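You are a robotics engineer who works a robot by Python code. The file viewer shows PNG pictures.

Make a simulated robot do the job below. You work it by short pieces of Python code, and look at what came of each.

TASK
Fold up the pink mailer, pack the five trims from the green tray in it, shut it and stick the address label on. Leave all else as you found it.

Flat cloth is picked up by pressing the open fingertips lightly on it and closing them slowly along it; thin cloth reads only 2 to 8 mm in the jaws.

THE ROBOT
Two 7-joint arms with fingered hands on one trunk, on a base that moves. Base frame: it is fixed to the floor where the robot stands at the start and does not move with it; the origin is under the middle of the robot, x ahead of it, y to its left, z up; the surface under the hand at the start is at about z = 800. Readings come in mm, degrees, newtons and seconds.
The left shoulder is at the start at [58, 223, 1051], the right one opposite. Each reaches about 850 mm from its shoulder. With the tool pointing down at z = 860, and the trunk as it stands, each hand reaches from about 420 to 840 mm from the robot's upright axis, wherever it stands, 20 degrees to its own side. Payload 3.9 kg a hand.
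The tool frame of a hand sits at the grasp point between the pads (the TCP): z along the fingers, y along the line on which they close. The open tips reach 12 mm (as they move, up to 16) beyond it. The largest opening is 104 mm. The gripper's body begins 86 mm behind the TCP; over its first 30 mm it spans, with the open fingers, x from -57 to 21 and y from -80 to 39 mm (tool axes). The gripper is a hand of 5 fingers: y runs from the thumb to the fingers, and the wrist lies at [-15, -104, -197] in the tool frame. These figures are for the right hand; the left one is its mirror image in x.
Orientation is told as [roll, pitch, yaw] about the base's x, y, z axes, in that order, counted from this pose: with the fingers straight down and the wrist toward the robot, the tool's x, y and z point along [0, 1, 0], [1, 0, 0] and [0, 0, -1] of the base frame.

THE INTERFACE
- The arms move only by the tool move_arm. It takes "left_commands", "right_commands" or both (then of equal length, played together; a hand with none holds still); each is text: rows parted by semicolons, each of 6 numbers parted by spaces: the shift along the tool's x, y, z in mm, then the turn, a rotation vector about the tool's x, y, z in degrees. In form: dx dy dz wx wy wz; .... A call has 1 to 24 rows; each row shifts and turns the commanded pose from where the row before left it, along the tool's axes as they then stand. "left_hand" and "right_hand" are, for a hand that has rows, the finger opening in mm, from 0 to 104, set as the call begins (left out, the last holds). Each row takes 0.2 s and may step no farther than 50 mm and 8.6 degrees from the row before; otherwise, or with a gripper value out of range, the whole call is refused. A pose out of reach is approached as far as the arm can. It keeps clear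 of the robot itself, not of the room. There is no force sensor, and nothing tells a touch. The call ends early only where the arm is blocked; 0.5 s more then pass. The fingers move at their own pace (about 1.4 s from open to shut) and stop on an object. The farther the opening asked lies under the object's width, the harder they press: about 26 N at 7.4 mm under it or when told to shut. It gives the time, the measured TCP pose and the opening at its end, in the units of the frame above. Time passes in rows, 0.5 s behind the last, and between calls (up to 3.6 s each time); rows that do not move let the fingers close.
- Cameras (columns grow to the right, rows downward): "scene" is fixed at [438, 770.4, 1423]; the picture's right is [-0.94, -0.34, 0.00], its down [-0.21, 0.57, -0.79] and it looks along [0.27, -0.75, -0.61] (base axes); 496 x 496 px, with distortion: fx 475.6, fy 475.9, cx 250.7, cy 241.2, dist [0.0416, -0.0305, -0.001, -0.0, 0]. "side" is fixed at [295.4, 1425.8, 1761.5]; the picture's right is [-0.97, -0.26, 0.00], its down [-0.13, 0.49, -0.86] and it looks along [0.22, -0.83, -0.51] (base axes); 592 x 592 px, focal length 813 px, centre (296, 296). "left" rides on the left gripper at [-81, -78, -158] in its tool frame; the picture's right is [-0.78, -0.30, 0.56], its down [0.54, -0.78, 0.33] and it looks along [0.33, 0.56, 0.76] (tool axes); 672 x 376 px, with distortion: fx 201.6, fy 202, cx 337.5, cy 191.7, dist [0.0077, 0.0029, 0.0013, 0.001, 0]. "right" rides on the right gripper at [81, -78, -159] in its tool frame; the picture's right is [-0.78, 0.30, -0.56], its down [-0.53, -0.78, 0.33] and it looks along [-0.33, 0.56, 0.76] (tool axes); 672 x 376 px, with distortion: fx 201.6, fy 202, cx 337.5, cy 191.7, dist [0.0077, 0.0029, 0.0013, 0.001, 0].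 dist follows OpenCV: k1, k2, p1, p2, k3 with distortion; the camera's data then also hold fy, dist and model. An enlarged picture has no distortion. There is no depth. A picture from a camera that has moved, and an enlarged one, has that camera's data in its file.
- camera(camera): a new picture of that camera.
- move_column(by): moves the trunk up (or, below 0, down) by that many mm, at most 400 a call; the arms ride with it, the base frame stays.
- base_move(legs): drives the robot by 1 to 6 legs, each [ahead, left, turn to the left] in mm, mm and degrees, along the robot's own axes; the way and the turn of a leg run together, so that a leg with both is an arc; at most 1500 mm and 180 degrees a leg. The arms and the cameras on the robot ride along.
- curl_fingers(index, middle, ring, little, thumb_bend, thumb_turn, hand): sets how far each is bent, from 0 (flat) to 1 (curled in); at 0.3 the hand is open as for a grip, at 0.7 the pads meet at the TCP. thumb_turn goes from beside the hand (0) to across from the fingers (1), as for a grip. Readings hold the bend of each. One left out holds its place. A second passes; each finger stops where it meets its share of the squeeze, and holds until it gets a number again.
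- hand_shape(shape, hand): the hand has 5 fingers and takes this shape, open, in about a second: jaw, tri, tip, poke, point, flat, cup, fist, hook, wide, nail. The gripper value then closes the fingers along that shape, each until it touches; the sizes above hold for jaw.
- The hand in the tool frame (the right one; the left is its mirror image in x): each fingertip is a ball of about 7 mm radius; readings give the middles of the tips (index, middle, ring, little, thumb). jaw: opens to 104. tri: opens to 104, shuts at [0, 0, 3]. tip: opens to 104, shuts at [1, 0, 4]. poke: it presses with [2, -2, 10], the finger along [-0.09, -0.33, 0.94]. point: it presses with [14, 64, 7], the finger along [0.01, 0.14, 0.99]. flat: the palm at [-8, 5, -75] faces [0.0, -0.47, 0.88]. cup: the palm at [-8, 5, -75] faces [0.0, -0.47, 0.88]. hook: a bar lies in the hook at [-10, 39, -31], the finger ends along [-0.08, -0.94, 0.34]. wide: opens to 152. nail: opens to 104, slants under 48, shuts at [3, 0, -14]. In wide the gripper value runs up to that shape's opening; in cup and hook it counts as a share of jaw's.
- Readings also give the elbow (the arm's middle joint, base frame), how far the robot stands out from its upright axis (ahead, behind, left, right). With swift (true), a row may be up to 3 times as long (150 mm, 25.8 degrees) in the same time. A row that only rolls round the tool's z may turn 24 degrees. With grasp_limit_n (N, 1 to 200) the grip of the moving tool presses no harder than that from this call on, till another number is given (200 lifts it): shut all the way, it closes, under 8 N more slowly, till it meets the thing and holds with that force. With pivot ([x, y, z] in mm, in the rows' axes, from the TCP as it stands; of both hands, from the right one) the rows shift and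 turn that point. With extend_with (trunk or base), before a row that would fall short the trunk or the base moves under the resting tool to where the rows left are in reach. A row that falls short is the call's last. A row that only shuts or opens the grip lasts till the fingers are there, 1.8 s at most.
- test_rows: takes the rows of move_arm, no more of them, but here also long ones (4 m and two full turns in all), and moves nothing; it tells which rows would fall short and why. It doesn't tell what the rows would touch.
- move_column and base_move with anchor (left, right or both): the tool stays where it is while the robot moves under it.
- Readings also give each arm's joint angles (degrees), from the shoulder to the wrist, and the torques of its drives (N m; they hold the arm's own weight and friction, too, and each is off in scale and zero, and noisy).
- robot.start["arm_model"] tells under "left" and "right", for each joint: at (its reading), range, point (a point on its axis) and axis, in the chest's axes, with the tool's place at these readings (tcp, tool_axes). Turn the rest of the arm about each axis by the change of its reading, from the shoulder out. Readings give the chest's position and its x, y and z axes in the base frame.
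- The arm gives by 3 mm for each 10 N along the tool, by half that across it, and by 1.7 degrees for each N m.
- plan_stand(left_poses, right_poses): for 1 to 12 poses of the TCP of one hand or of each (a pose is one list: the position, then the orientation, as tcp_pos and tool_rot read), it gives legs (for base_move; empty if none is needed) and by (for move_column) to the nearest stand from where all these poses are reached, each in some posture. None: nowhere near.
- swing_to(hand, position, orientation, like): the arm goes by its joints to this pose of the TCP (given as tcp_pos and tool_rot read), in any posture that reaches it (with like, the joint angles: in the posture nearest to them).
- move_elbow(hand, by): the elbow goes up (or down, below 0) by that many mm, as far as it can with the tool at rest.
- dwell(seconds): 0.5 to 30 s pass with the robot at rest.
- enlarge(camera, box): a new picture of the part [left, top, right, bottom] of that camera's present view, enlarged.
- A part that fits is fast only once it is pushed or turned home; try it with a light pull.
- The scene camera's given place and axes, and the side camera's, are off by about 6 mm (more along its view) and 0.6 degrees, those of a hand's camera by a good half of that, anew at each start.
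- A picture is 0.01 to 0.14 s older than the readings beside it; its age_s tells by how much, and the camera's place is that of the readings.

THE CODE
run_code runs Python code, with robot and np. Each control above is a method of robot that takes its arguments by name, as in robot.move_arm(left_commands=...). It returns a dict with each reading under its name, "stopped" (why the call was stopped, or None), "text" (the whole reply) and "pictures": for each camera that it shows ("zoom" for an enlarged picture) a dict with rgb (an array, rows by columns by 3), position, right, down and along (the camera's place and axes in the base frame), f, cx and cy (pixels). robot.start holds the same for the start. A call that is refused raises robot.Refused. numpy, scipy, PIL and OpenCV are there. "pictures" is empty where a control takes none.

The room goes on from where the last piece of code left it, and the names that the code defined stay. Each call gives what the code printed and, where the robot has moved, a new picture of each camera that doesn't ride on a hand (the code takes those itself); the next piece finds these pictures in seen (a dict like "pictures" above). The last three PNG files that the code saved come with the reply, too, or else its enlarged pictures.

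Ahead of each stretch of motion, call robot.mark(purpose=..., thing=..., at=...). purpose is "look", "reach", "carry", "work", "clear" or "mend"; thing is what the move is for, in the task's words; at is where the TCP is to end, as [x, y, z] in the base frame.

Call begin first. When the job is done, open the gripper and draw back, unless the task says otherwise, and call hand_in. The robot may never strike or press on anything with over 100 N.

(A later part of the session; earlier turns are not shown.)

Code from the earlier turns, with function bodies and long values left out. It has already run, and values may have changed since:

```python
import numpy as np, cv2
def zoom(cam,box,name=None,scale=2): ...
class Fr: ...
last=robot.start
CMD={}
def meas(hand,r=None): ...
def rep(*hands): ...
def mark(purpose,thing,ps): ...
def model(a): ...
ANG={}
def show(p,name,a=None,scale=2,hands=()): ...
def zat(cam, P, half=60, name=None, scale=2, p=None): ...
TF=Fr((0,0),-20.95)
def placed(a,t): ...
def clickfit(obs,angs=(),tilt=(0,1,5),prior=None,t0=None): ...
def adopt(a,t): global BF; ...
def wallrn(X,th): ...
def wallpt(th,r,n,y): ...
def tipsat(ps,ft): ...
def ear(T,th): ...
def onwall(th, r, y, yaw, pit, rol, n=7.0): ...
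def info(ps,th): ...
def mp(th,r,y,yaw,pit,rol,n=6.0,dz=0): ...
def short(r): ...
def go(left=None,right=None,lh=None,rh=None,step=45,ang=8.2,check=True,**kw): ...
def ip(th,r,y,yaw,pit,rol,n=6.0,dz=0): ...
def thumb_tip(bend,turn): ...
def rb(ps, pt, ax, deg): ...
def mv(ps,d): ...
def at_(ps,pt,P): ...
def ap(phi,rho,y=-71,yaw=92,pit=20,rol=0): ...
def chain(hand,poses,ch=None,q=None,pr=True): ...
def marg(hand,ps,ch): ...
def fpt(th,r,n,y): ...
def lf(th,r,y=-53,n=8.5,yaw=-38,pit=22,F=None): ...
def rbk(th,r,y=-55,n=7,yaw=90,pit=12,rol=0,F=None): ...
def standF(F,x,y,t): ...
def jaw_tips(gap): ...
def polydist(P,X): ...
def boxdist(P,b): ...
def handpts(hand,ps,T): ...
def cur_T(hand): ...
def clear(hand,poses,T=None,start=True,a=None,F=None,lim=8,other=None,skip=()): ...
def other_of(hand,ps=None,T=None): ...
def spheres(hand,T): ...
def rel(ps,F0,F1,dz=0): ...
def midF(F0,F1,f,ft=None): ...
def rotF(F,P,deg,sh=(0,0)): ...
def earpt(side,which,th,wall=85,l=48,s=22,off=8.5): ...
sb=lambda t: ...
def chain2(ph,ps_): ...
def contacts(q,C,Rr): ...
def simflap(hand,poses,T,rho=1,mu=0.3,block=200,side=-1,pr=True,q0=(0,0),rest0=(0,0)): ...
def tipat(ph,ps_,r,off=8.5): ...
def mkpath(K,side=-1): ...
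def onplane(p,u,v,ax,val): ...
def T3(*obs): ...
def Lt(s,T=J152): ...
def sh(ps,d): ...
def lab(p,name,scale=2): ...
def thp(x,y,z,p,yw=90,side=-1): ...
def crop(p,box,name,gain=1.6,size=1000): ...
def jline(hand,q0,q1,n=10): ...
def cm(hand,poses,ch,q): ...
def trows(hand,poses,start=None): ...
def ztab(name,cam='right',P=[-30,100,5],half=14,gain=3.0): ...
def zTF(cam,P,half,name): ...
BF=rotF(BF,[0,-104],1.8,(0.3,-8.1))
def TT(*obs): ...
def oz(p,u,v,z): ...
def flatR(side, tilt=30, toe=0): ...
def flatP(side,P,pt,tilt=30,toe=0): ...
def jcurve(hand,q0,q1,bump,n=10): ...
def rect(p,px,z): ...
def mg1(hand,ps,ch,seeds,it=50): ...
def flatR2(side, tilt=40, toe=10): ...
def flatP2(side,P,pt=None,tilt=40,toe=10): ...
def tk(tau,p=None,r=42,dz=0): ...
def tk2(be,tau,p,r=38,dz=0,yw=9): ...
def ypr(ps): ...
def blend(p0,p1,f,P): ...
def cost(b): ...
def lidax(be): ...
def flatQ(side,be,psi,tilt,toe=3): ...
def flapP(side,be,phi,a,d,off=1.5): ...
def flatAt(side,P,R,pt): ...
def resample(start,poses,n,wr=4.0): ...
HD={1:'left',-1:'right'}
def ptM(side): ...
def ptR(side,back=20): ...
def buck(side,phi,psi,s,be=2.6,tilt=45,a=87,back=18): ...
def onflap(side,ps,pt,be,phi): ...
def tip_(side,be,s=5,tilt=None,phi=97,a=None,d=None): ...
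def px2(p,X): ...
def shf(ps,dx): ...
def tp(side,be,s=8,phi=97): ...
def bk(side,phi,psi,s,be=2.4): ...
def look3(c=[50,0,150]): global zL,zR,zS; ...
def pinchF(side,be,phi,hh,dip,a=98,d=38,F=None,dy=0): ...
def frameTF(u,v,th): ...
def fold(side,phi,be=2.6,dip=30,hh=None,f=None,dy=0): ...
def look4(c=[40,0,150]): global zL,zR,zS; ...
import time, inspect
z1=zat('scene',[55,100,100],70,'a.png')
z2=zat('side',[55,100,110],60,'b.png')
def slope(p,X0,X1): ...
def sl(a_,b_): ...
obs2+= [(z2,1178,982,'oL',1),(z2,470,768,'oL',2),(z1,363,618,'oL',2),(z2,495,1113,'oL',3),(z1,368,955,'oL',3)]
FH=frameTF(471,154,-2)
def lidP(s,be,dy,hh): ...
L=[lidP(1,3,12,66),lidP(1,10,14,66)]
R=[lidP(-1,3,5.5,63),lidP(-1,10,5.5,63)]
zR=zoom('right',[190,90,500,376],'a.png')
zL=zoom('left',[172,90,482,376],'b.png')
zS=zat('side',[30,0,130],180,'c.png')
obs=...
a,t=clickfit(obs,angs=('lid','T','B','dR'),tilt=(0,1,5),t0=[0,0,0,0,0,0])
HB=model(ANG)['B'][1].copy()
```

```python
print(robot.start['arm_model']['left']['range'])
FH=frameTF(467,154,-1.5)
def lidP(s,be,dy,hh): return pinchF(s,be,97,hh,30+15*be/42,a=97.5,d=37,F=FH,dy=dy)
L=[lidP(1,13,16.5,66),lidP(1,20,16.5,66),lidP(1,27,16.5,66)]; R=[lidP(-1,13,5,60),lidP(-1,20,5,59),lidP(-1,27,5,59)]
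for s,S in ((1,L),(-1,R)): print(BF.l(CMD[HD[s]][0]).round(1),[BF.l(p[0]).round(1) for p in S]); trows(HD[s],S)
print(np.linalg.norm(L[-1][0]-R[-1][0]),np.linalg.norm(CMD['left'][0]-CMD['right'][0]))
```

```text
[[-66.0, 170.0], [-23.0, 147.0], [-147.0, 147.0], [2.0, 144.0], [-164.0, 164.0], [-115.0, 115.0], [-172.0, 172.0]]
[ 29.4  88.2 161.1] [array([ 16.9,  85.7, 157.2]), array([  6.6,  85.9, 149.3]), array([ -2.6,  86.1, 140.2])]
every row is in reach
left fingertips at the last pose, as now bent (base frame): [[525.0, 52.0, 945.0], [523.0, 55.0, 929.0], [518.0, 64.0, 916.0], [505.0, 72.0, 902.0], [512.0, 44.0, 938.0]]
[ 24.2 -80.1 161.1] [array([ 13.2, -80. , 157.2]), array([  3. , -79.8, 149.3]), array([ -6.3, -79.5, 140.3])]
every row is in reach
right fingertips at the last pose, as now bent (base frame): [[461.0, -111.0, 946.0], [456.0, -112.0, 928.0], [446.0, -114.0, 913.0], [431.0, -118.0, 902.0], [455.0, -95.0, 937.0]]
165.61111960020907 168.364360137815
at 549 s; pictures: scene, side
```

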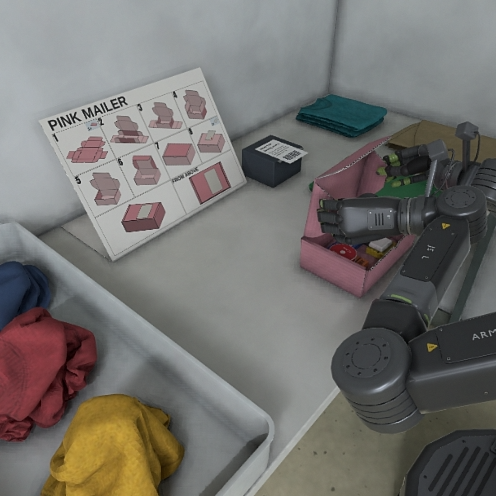

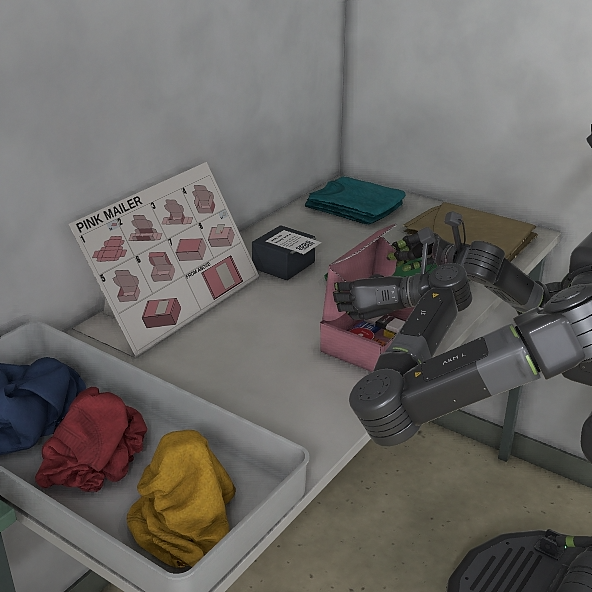

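```python
mark('work','pink mailer lid',R[-1])
print(go(left=L,right=R,step=7,ang=3))
rep()
zR=zoom('right',[190,90,500,376],'a.png'); zL=zoom('left',[172,90,482,376],'b.png'); zS=zat('side',[10,0,120],180,'c.png')
```

```text
True
left t 551.1 box [ -4.3  92.2 146. ] ypr [ 68.9  10.5 -76.3] err [-1.7  6.2  5.8] 2.0 gap 2.3 bend [0.65, 0.68, 0.7, 0.72, 0.69, 1.0]
   tips [  5.9  99.9 152.5] [  0.9 100.7 134.6] [ -6.4 105.7 121.9] [-21.5 109.4 107.3] [ -4.5  86.7 146.8] 
   q [  44.1   33.2  -71.2  128.9  -39.9 -102.8  149.4] elb [-264.4  355.    94.1]
right t 551.1 box [ -6.3 -87.9 141.6] ypr [-65.5  13.6  74.8] err [-0.  -8.4  1.3] 2.3 gap 1.3 bend [0.63, 0.69, 0.71, 0.71, 0.71, 1.0]
   tips [  5.8 -96.2 150.3] [ -0.8 -96.8 132.4] [  -8.8 -101.6  116.3] [ -21.1 -110.   105.7] [ -7.1 -80.3 139.9] 
   q [ 30.1  15.6 -59.4 122.4 -52.  -88.8 131.8] elb [-324.7 -322.7   26.4]
at 551 s; pictures: scene, side, a.png, b.png, c.png
```

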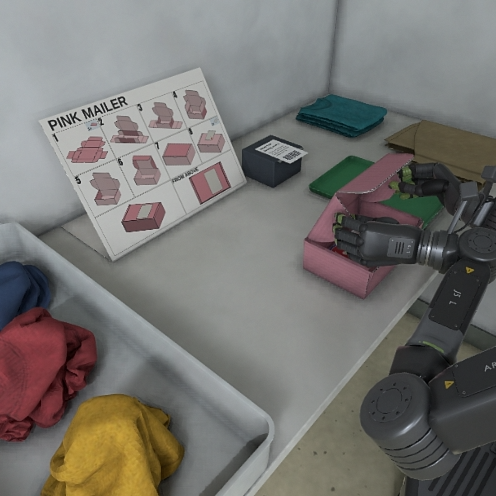

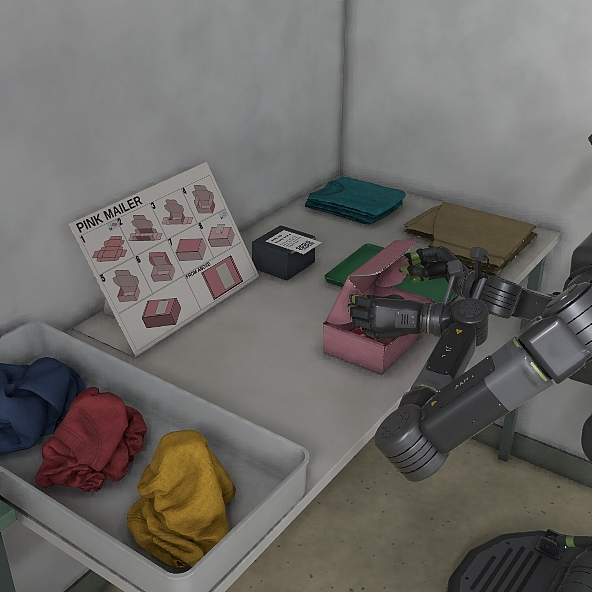

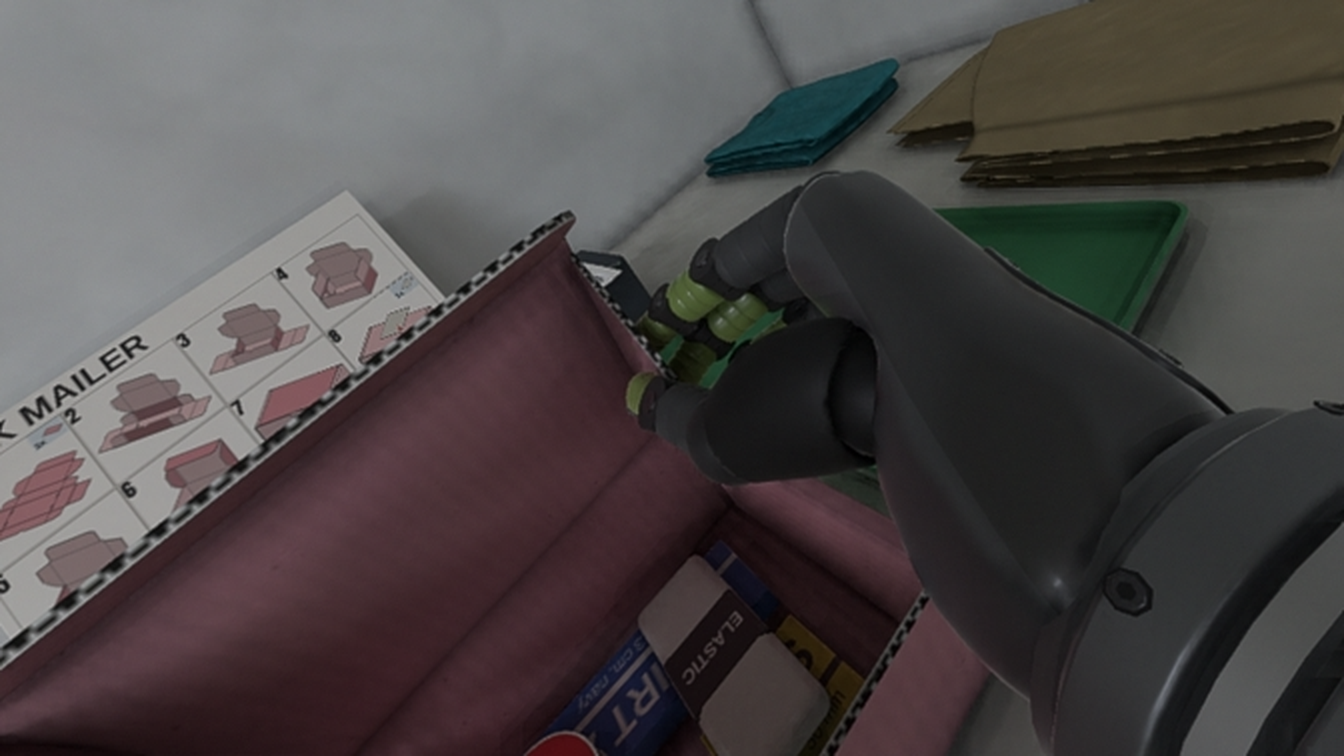

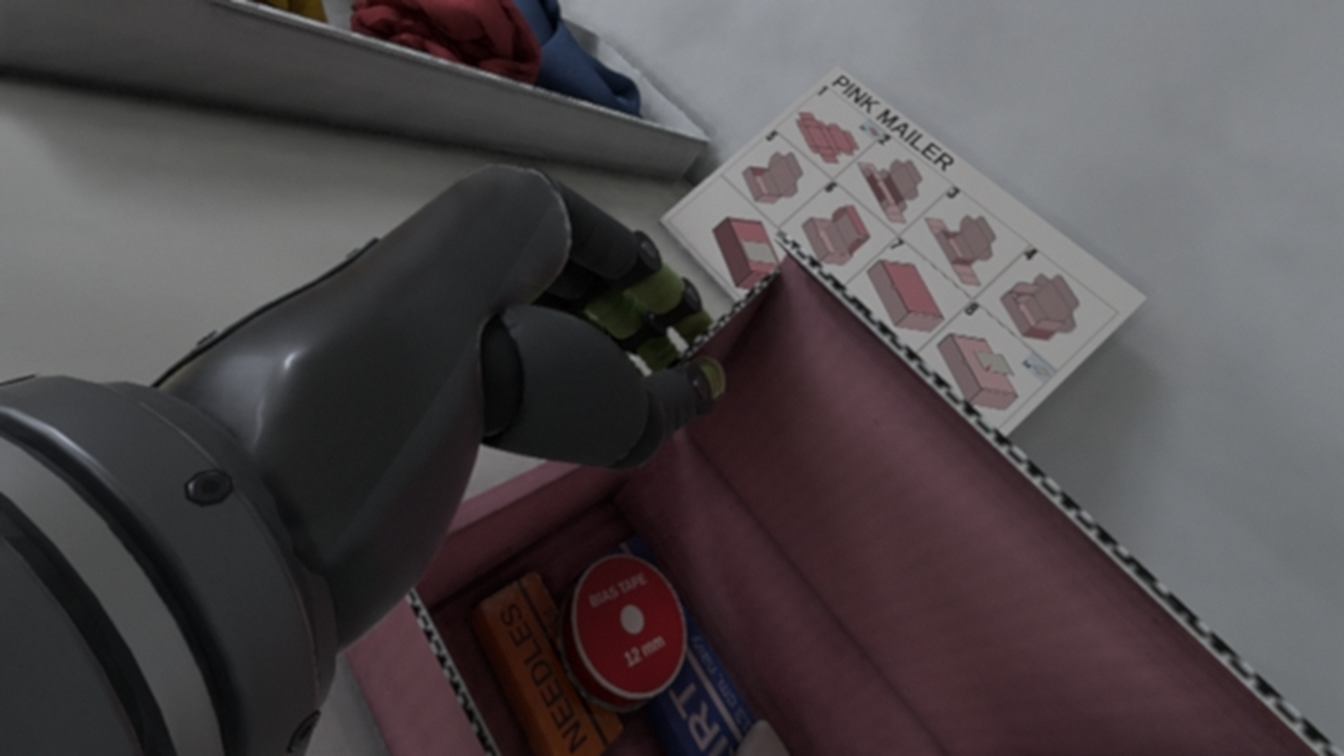

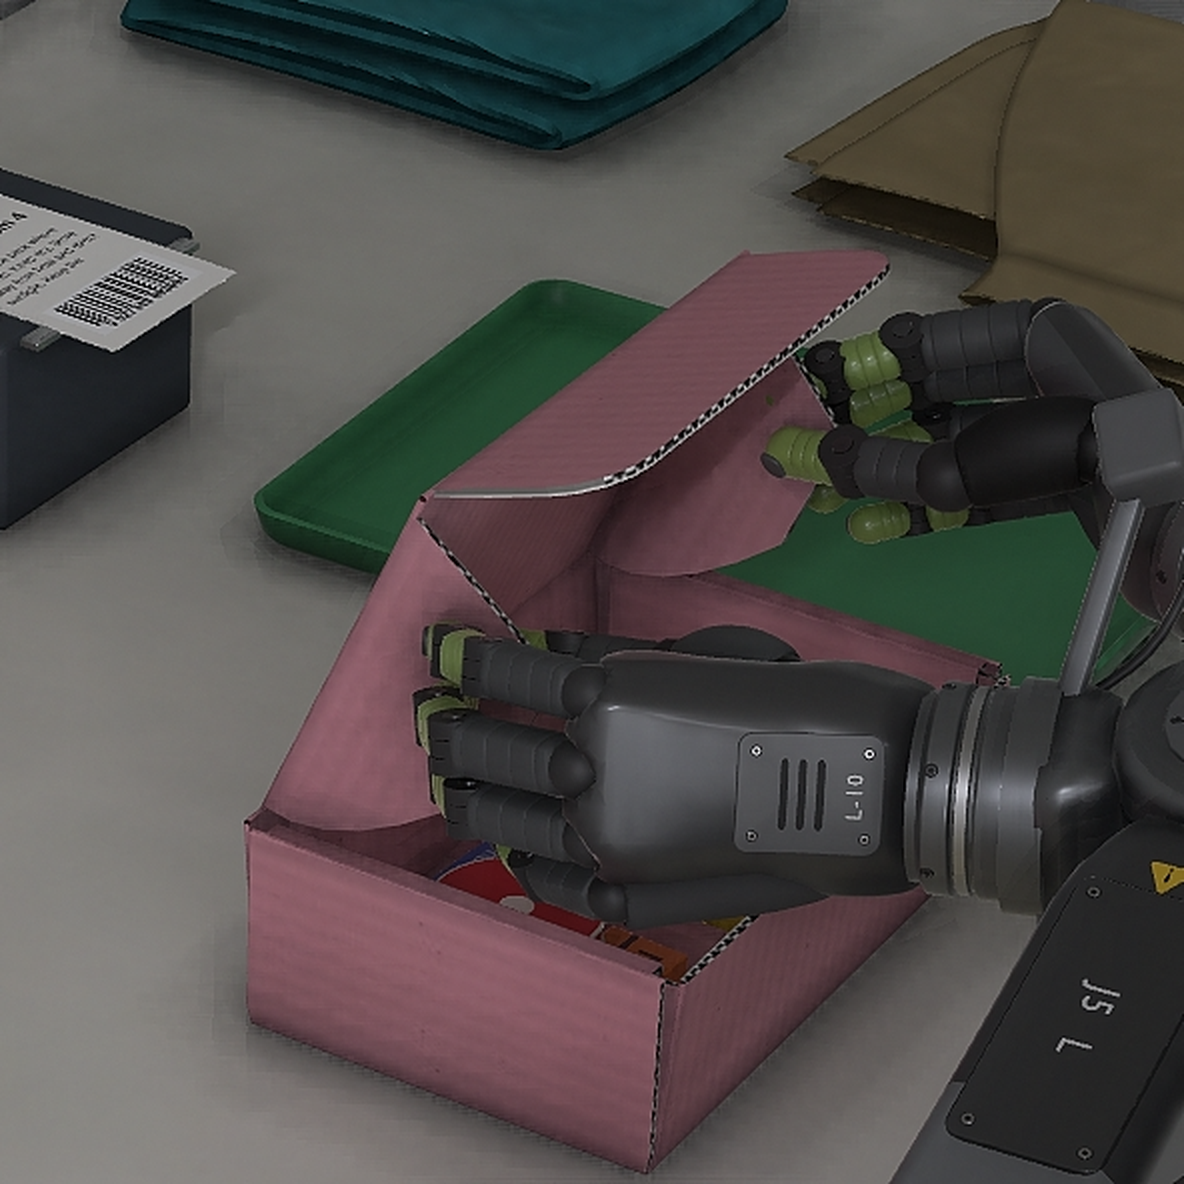

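```python
obs=[(zS,423,499,'lid',2),(zS,420,518,'dL',6),(zS,747,254,'lid',1),(zS,247,822,'B',2),(zS,253,1020,'oL',3),(zS,253,832,'oL',2),(zS,663,981,'oL',1),(zS,648,1170,'oL',0),(zS,783,543,'dR',4),(zS,615,477,'T',4),(zS,887,266,'T',3),(zS,266,808,'dL',0),(zR,571,255,'dR',6),(zL,780,268,'dL',6),(zL,411,592,'F',5),(zR,925,597,'F',1),(zS,1003,680,'F',1)]
a,t=clickfit(obs,angs=('lid','T','B','dR','F'),tilt=(0,1,5),t0=[0,0,0,0,0,0])
adopt(a,t); HB=model(ANG)['B'][1].copy(); HB[1]=0; print(HB,BF.th-TF.th)
print('obs lid edge L',sl((423,499),(266,808)),'top edge L',sl((420,518),(522,638)),'zL',sl((780,268),(690,353)),'zR',sl((571,255),(668,378)))
for lid in (26,28,30):
  m=model(dict(ANG,lid=lid)); print('lid',lid,round(slope(zS,m['lid'][2],m['lid'][3]),1))
for ph in (90,95,100):
    m=model(dict(ANG,dL=ph,dR=ph)); print(ANG['lid'],ph,*[round(slope(p,m[k][6],m[k][5]),1) for p,k in((zS,'dL'),(zL,'dL'),(zR,'dR'))])
z1=zat('scene',[45,100,80],45,'a.png'); z2=zat('side',[45,100,80],45,'b.png'); z3=zat('side',[45,-100,80],45,'c.png')
```

```text
pose [-6.5 -1.   0.   0.   0.   0.4] {'lid': 26.4, 'T': 49.2, 'B': 85.6, 'dR': 101.4, 'F': 87.9} resid [ 1.9  3.4  0.3  1.   1.5  0.2  0.5  1.8  0.5  6.6  1.3  0.6  3.6  4.6  8.9 12.4  1.9]
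BF [480.2 -29.7 799. ] -20.7 TF [459. 144.   0.]
[73.7  0.  69.3] 0.25581826801025187
obs lid edge L 116.93469623892501 top edge L 49.635463426902646 zL 136.63657704161673 zR 51.74005609794695
lid 26 115.8
lid 28 118.4
lid 30 121.0
26.35505909897022 90 52.1 143.3 39.9
26.35505909897022 95 49.1 138.0 45.3
26.35505909897022 100 46.1 132.7 50.8
at 551 s; pictures: a.png, b.png, c.png
```

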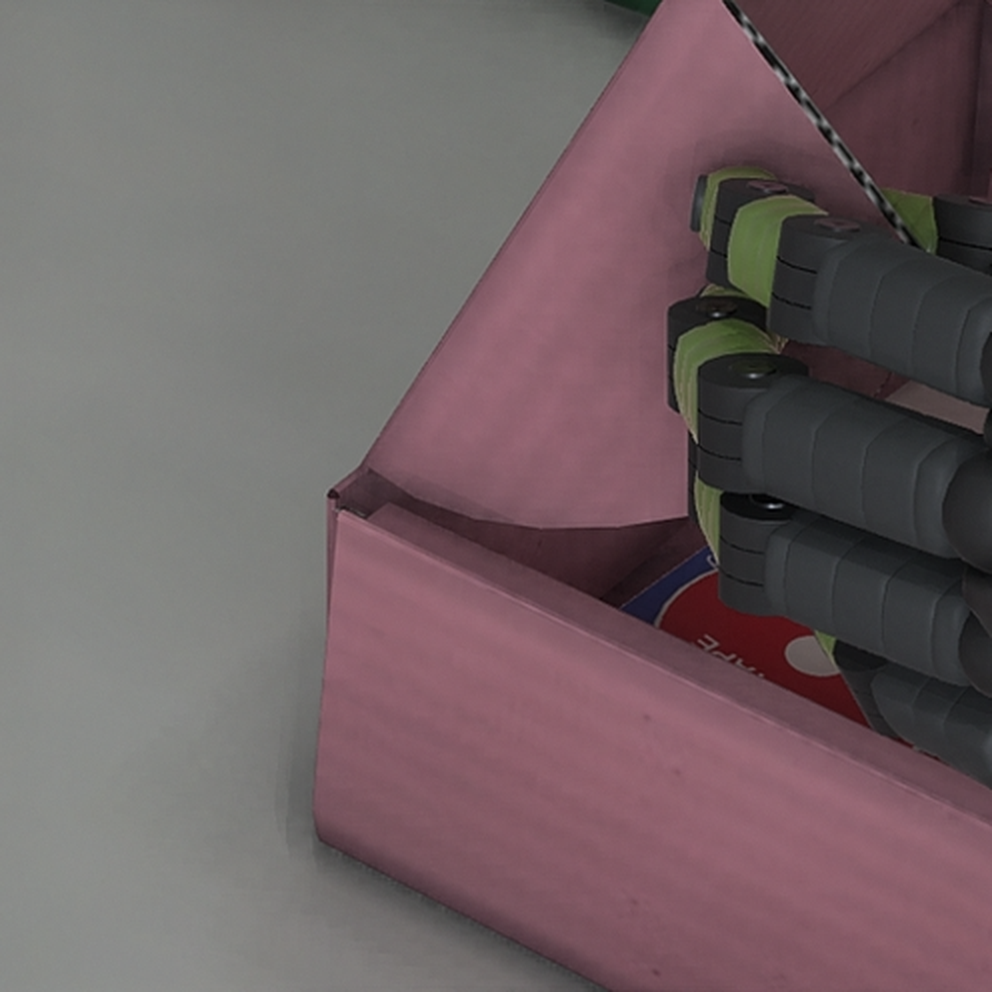

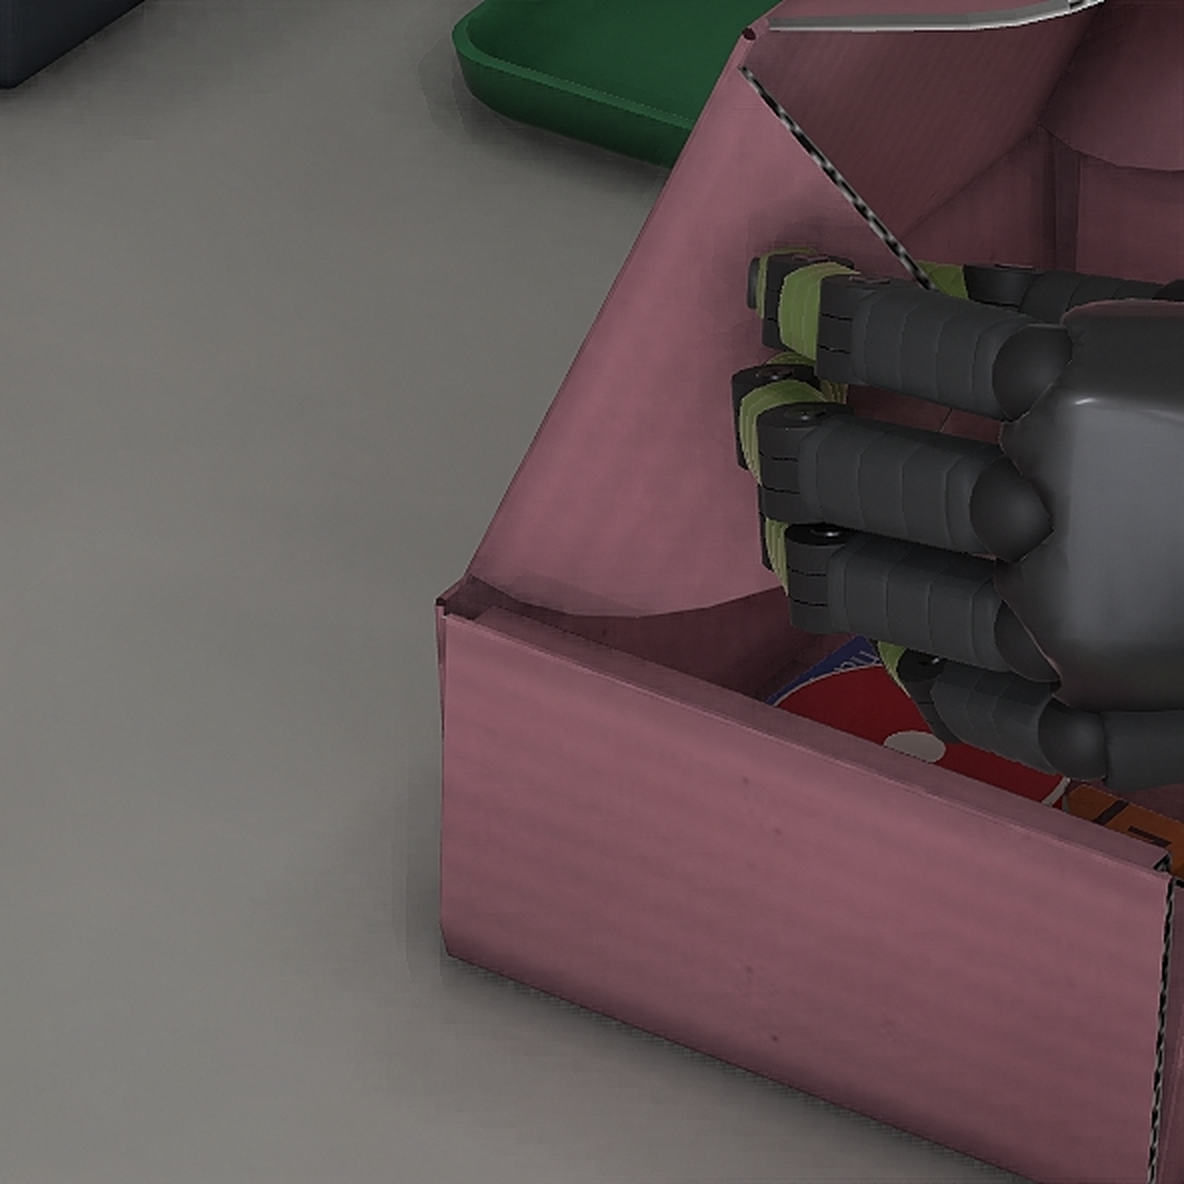

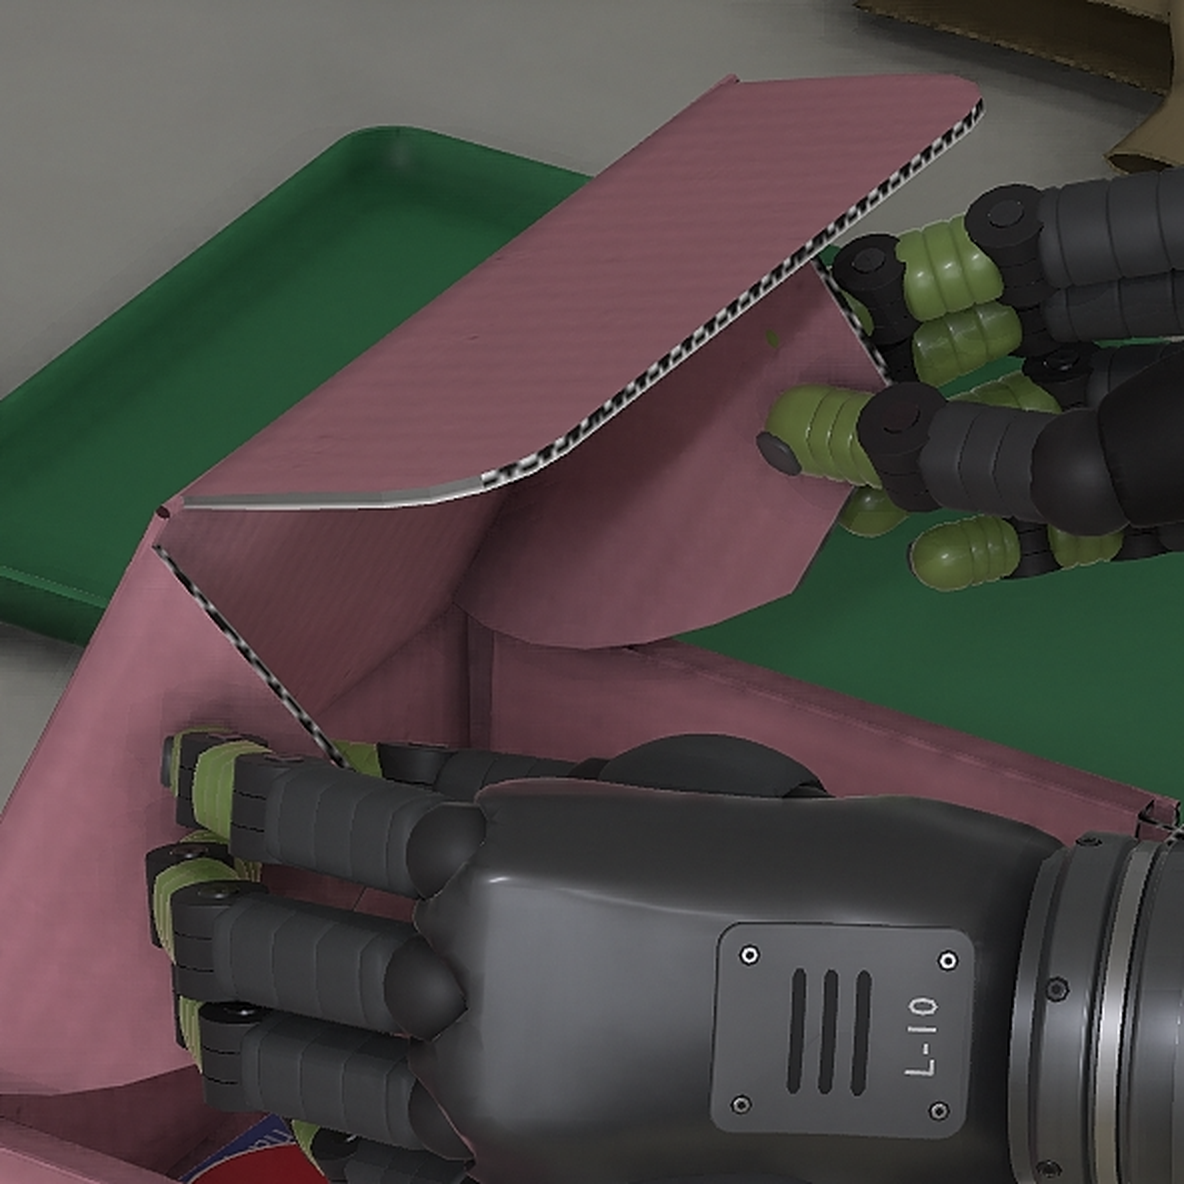

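```python
print(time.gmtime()[3:5], last['time_s'])
ANG['dL']=95
FH=frameTF(478,153,-1.0)
def lidP(s,be,dy,hh,F=None): return pinchF(s,be,97,hh,30+15*be/42,a=96.5,d=39,F=F or FH,dy=dy)
F0_=frameTF(463,153.5,-1.3)
fr=[(32,0.33),(38,0.67),(44,1.0)]
L=[lidP(1,be+1,16,66,midF(F0_,FH,f)) for be,f in fr]; R=[lidP(-1,be-1,4,59,midF(F0_,FH,f)) for be,f in fr]
for s,S in ((1,L),(-1,R)): print(BF.l(CMD[HD[s]][0]).round(1),[BF.l(p[0]).round(1) for p in S]); trows(HD[s],S)
for s,S in ((1,L),(-1,R)):
    hd=HD[s]; T=cur_T(hd); off=meas(hd)[0]-CMD[hd][0]
    for p in S: print(hd,BF.l((p[0]+off)+T@p[1].T).round().tolist())
```

```text
(13, 16) 551.1
[  4.6  87.1 140.2] [array([ -3.2,  86.8, 129.7]), array([ -4. ,  86.7, 120.3]), array([ -4.1,  86.5, 110.3])]
every row is in reach
left fingertips at the last pose, as now bent (base frame): [[517.0, 57.0, 919.0], [517.0, 59.0, 900.0], [514.0, 65.0, 886.0], [504.0, 73.0, 870.0], [504.0, 48.0, 910.0]]
[ -0.3 -78.5 140.3] [array([ -5.1, -79.8, 132.8]), array([ -6. , -79.8, 123.6]), array([ -6.1, -79.9, 113.8])]
every row is in reach
right fingertips at the last pose, as now bent (base frame): [[455.0, -112.0, 922.0], [450.0, -113.0, 903.0], [444.0, -116.0, 887.0], [431.0, -121.0, 874.0], [449.0, -95.0, 909.0]]
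left [[4.0, 103.0, 131.0], [4.0, 95.0, 148.0], [-0.0, 92.0, 163.0], [-11.0, 87.0, 180.0], [-6.0, 89.0, 132.0]]
left [[3.0, 103.0, 123.0], [2.0, 95.0, 139.0], [-3.0, 92.0, 154.0], [-15.0, 87.0, 170.0], [-6.0, 89.0, 123.0]]
left [[3.0, 103.0, 114.0], [1.0, 95.0, 130.0], [-5.0, 92.0, 144.0], [-18.0, 86.0, 160.0], [-6.0, 88.0, 113.0]]
right [[7.0, -96.0, 143.0], [1.0, -97.0, 125.0], [-6.0, -102.0, 109.0], [-18.0, -111.0, 98.0], [-6.0, -81.0, 132.0]]
right [[5.0, -96.0, 135.0], [0.0, -97.0, 117.0], [-6.0, -103.0, 100.0], [-17.0, -112.0, 88.0], [-7.0, -81.0, 123.0]]
right [[4.0, -96.0, 126.0], [1.0, -98.0, 108.0], [-4.0, -103.0, 91.0], [-14.0, -112.0, 78.0], [-7.0, -81.0, 113.0]]
at 551 s; pictures: scene, side
```

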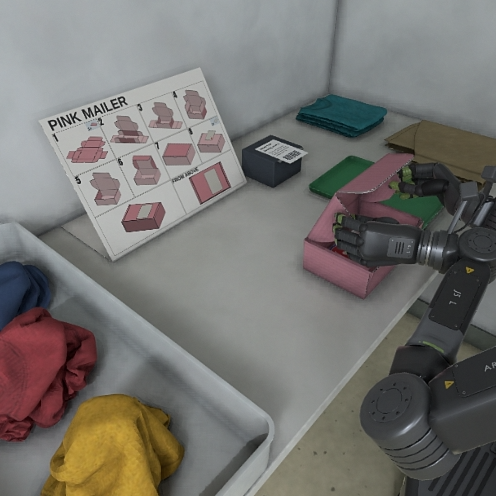

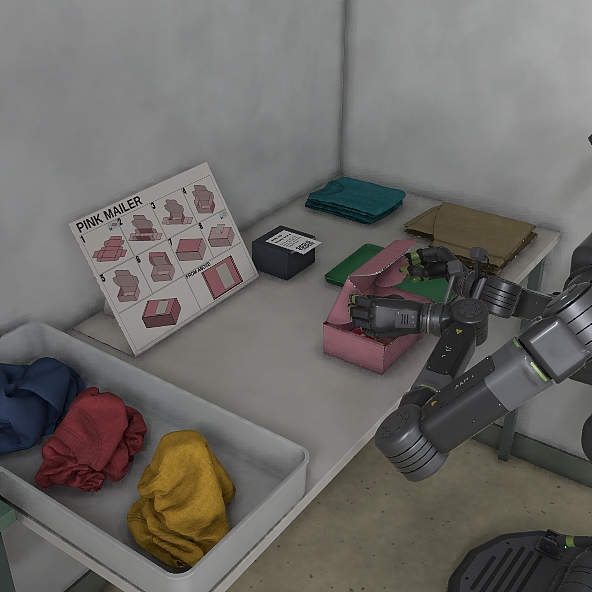

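```python
def lidP(s,be,dy,hh,F=None): return pinchF(s,be,97,hh,30+19*be/42,a=96.5,d=39,F=F or FH,dy=dy)
fr=[(32,0.33),(38,0.67),(43.5,1.0)]
L=[lidP(1,be+1,16,66,midF(F0_,FH,f)) for be,f in fr]; R=[lidP(-1,be-1,4,59,midF(F0_,FH,f)) for be,f in fr]
for s,S in ((1,L),(-1,R)): trows(HD[s],S)
mark('work','pink mailer lid',R[-1])
print(go(left=L,right=R,step=6,ang=3))
rep()
zR=zoom('right',[190,90,500,376],'a.png'); zL=zoom('left',[172,90,482,376],'b.png'); zS=zat('side',[10,0,100],170,'c.png')
```

```text
every row is in reach
left fingertips at the last pose, as now bent (base frame): [[518.0, 56.0, 919.0], [517.0, 59.0, 901.0], [512.0, 66.0, 887.0], [502.0, 74.0, 872.0], [505.0, 47.0, 911.0]]
every row is in reach
right fingertips at the last pose, as now bent (base frame): [[455.0, -112.0, 923.0], [450.0, -113.0, 904.0], [442.0, -116.0, 888.0], [428.0, -121.0, 877.0], [450.0, -95.0, 910.0]]
True
left t 553.1 box [ -6.5  93.1 117.9] ypr [ 73.   16.4 -83.2] err [-2.8  6.6  6.5] 2.0 gap 1.6 bend [0.64, 0.69, 0.7, 0.72, 0.69, 1.0]
   tips [  2.3 102.8 126.7] [ -0.6 101.5 108.4] [ -5.8 107.9  94.6] [-18.8 111.9  78.1] [ -6.1  87.2 116.9] 
   q [ 31.5  29.5 -67.8 121.5 -59.9 -95.6 150.7] elb [-307.6  341.1   50.7]
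right t 553.1 box [ -7.3 -85.3 116. ] ypr [-69.5  20.1  79.6] err [-1.6 -5.5  1.2] 2.0 gap 1.1 bend [0.63, 0.71, 0.71, 0.71, 0.69, 1.0]
   tips [  3.2 -91.  128.1] [ -4.9 -92.3 107.3] [  -7.5 -100.7   91.6] [ -19.8 -108.1   80.7] [ -7.1 -77.  114. ] 
   q [ 27.8  17.2 -64.5 115.9 -64.  -86.6 139.8] elb [-334.8 -329.9   19.6]
at 553 s; pictures: scene, side, a.png, b.png, c.png
```

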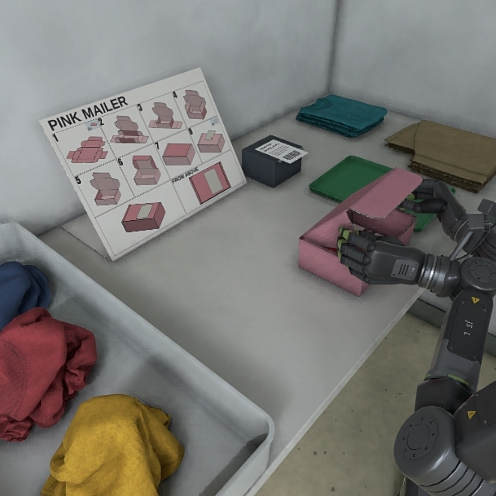

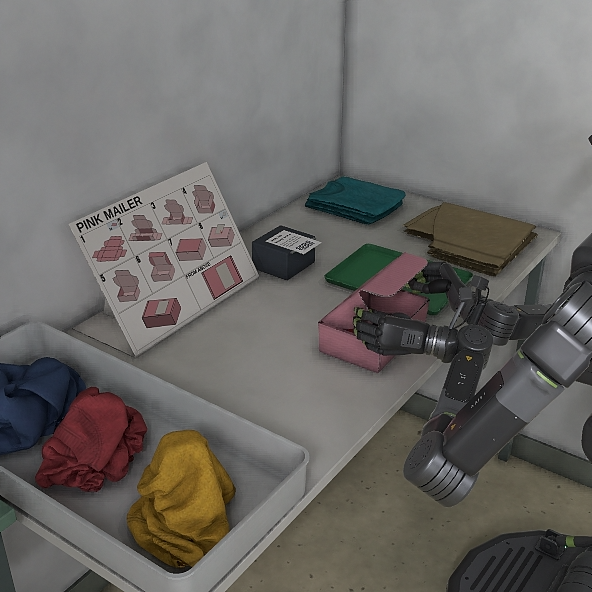

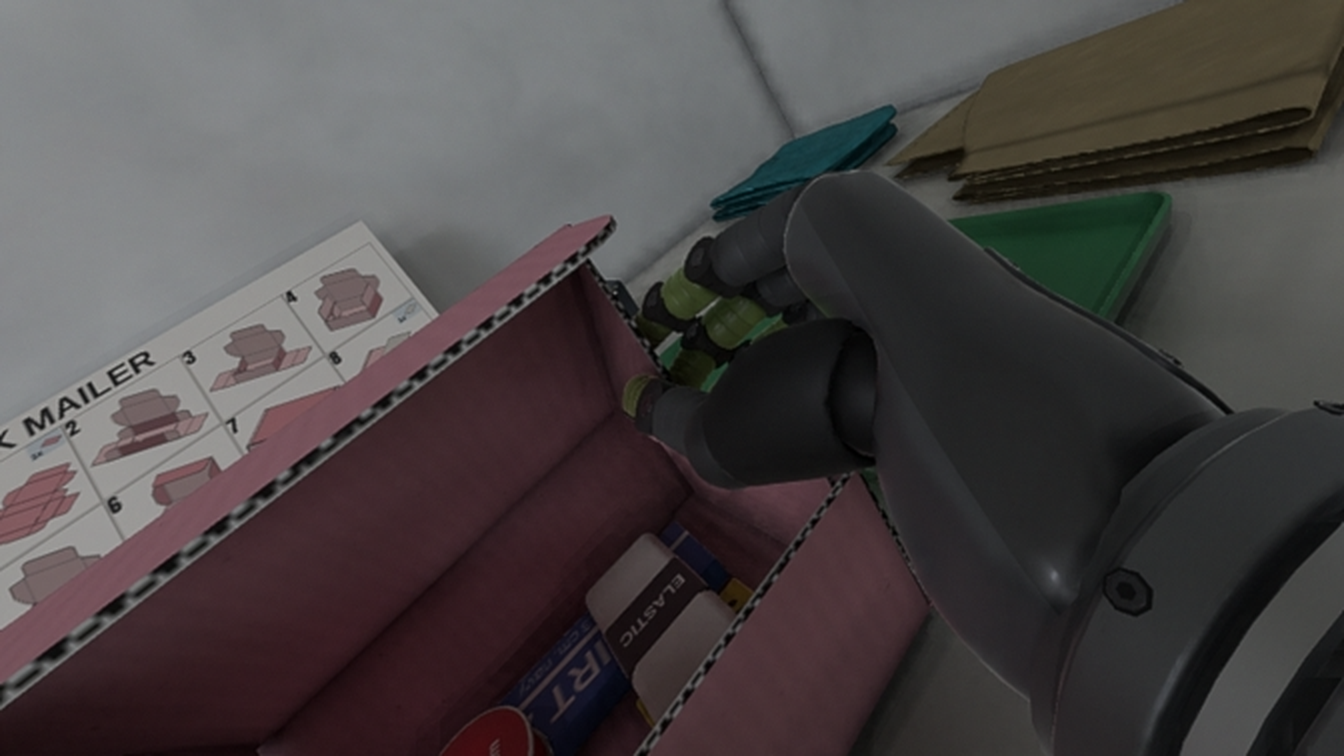

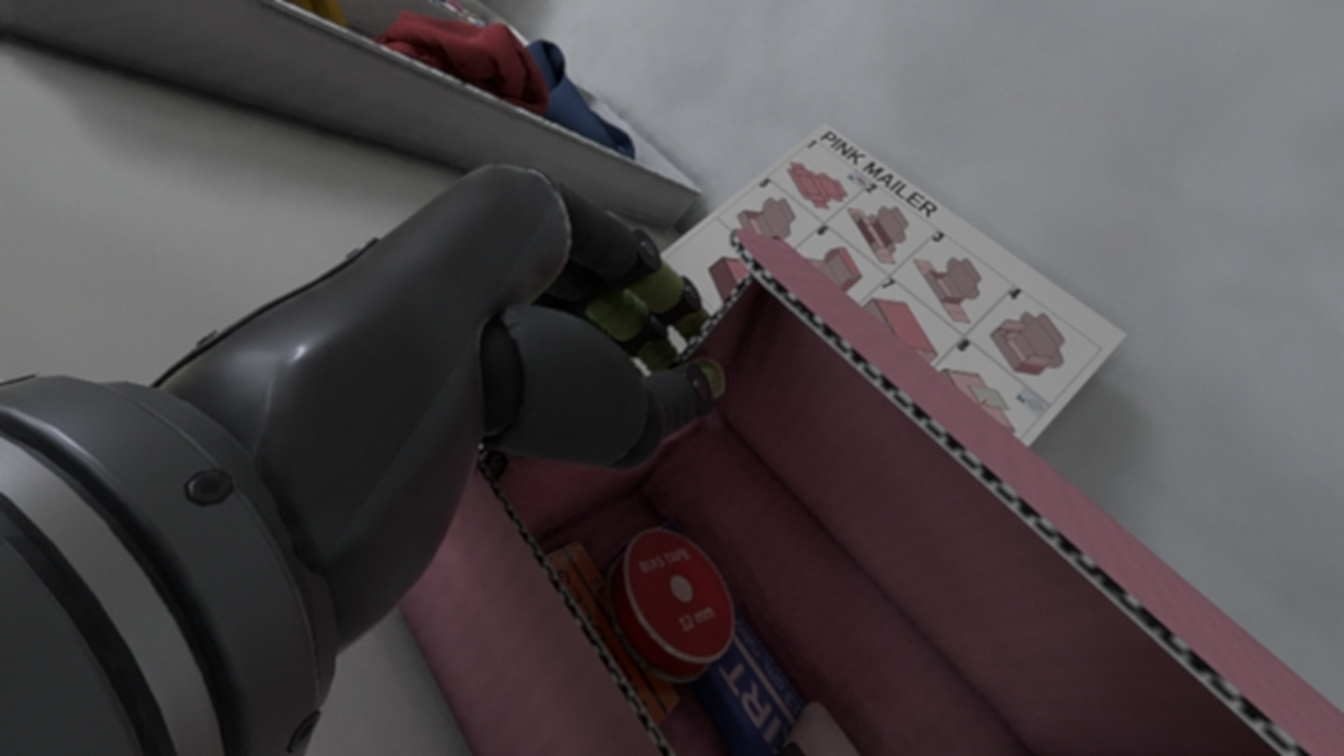

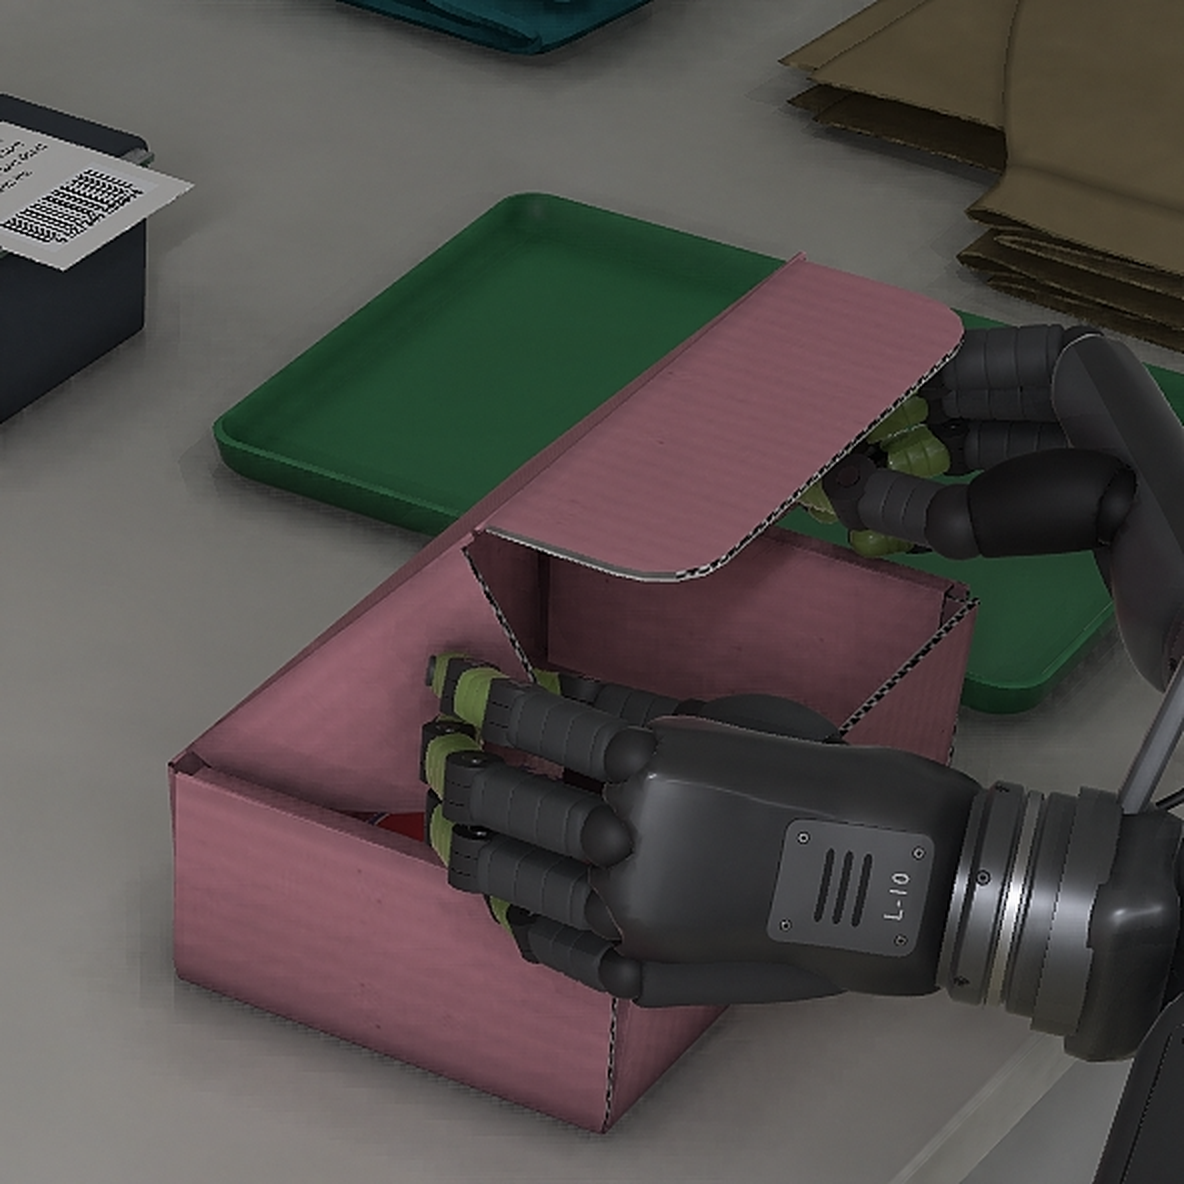

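```python
obs=[(zS,476,532,'lid',2),(zS,467,548,'dL',6),(zS,803,257,'lid',1),(zS,171,766,'B',2),(zS,179,975,'oL',3),(zS,178,776,'oL',2),(zS,603,1130,'oL',0),(zS,686,576,'T',4),(zS,961,338,'T',3),(zS,190,752,'dL',0),(zR,567,226,'lid',1),(zR,612,221,'T',3),(zL,484,455,'F',5),(zR,850,468,'F',1),(zS,977,600,'F',1),(zL,737,238,'T',4)]
ANG['lid']=45
a,t=clickfit(obs,angs=('lid','T','B','F'),tilt=(0,1,2,4,5),t0=[0,0,0,0,0,0])
a,t=clickfit(obs,angs=('lid','T','B','F'),tilt=(0,1,5),t0=[0,0,0,0,0,0])
adopt(a,t); HB=model(ANG)['B'][1].copy(); HB[1]=0; print(HB,BF.th-TF.th)
print('zL',sl((752,277),(690,348)),'zR',sl((588,262),(668,378)),'zS',sl((467,548),(534,680)))
for ph in (90,95,100,105):
    m=model(dict(ANG,dL=ph,dR=ph)); print(ph,*[round(slope(p,m[k][6],m[k][5]),1) for p,k in((zL,'dL'),(zR,'dR'),(zS,'dL'))])
print(model(ANG)['T'].round(1)); print(model(ANG)['F'].round(1))
show(zR,'a.png',hands=['right']); show(zL,'b.png',hands=['left']); show(zS,'c.png')
```

```text
pose [8.  5.3 4.9 0.  1.2 0.9] {'lid': 47.1, 'T': 47.9, 'B': 85.3, 'F': 86.6} resid [1.8 3.6 1.3 0.1 0.9 0.8 1.6 7.9 2.4 0.2 2.3 5.7 3.3 0.3 1.5 3.5]
pose [11.   1.8  0.   0.   0.   0.8] {'lid': 45.4, 'T': 48.3, 'B': 85.3, 'F': 89.7} resid [2.5 4.2 1.  0.9 1.7 0.2 2.6 7.1 1.6 0.6 4.4 3.6 5.6 1.  5.2 8.1]
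BF [491.1 -31.8 799. ] -19.9 TF [470.  145.9   0. ]
[74.1  0.  69.3] 1.0507815334950266
zL 131.12874376801437 zR 55.40771131249006 zS 63.08875497246105
90 139.1 45.7 66.2
95 134.4 50.5 63.1
100 129.5 55.4 60.1
105 124.5 60.4 57.0
[[-12.9 -92.  170.5]
 [-60.9 -92.  171.4]
 [-70.9 -86.  171.6]
 [-74.9 -76.  171.7]
 [-74.9  76.  171.7]
 [-70.9  86.  171.6]
 [-60.9  92.  171.4]
 [-12.9  92.  170.5]
 [-12.9 -92.  170.5]]
[[ -68.5 -104.     1.5]
 [ -68.9 -104.    69. ]
 [ -68.9  -10.    69. ]
 [ -68.8    0.    59. ]
 [ -68.9   10.    69. ]
 [ -68.9  104.    69. ]
 [ -68.5  104.     1.5]
 [ -68.5 -104.     1.5]]
at 553 s; pictures: a.png, b.png, c.png
```

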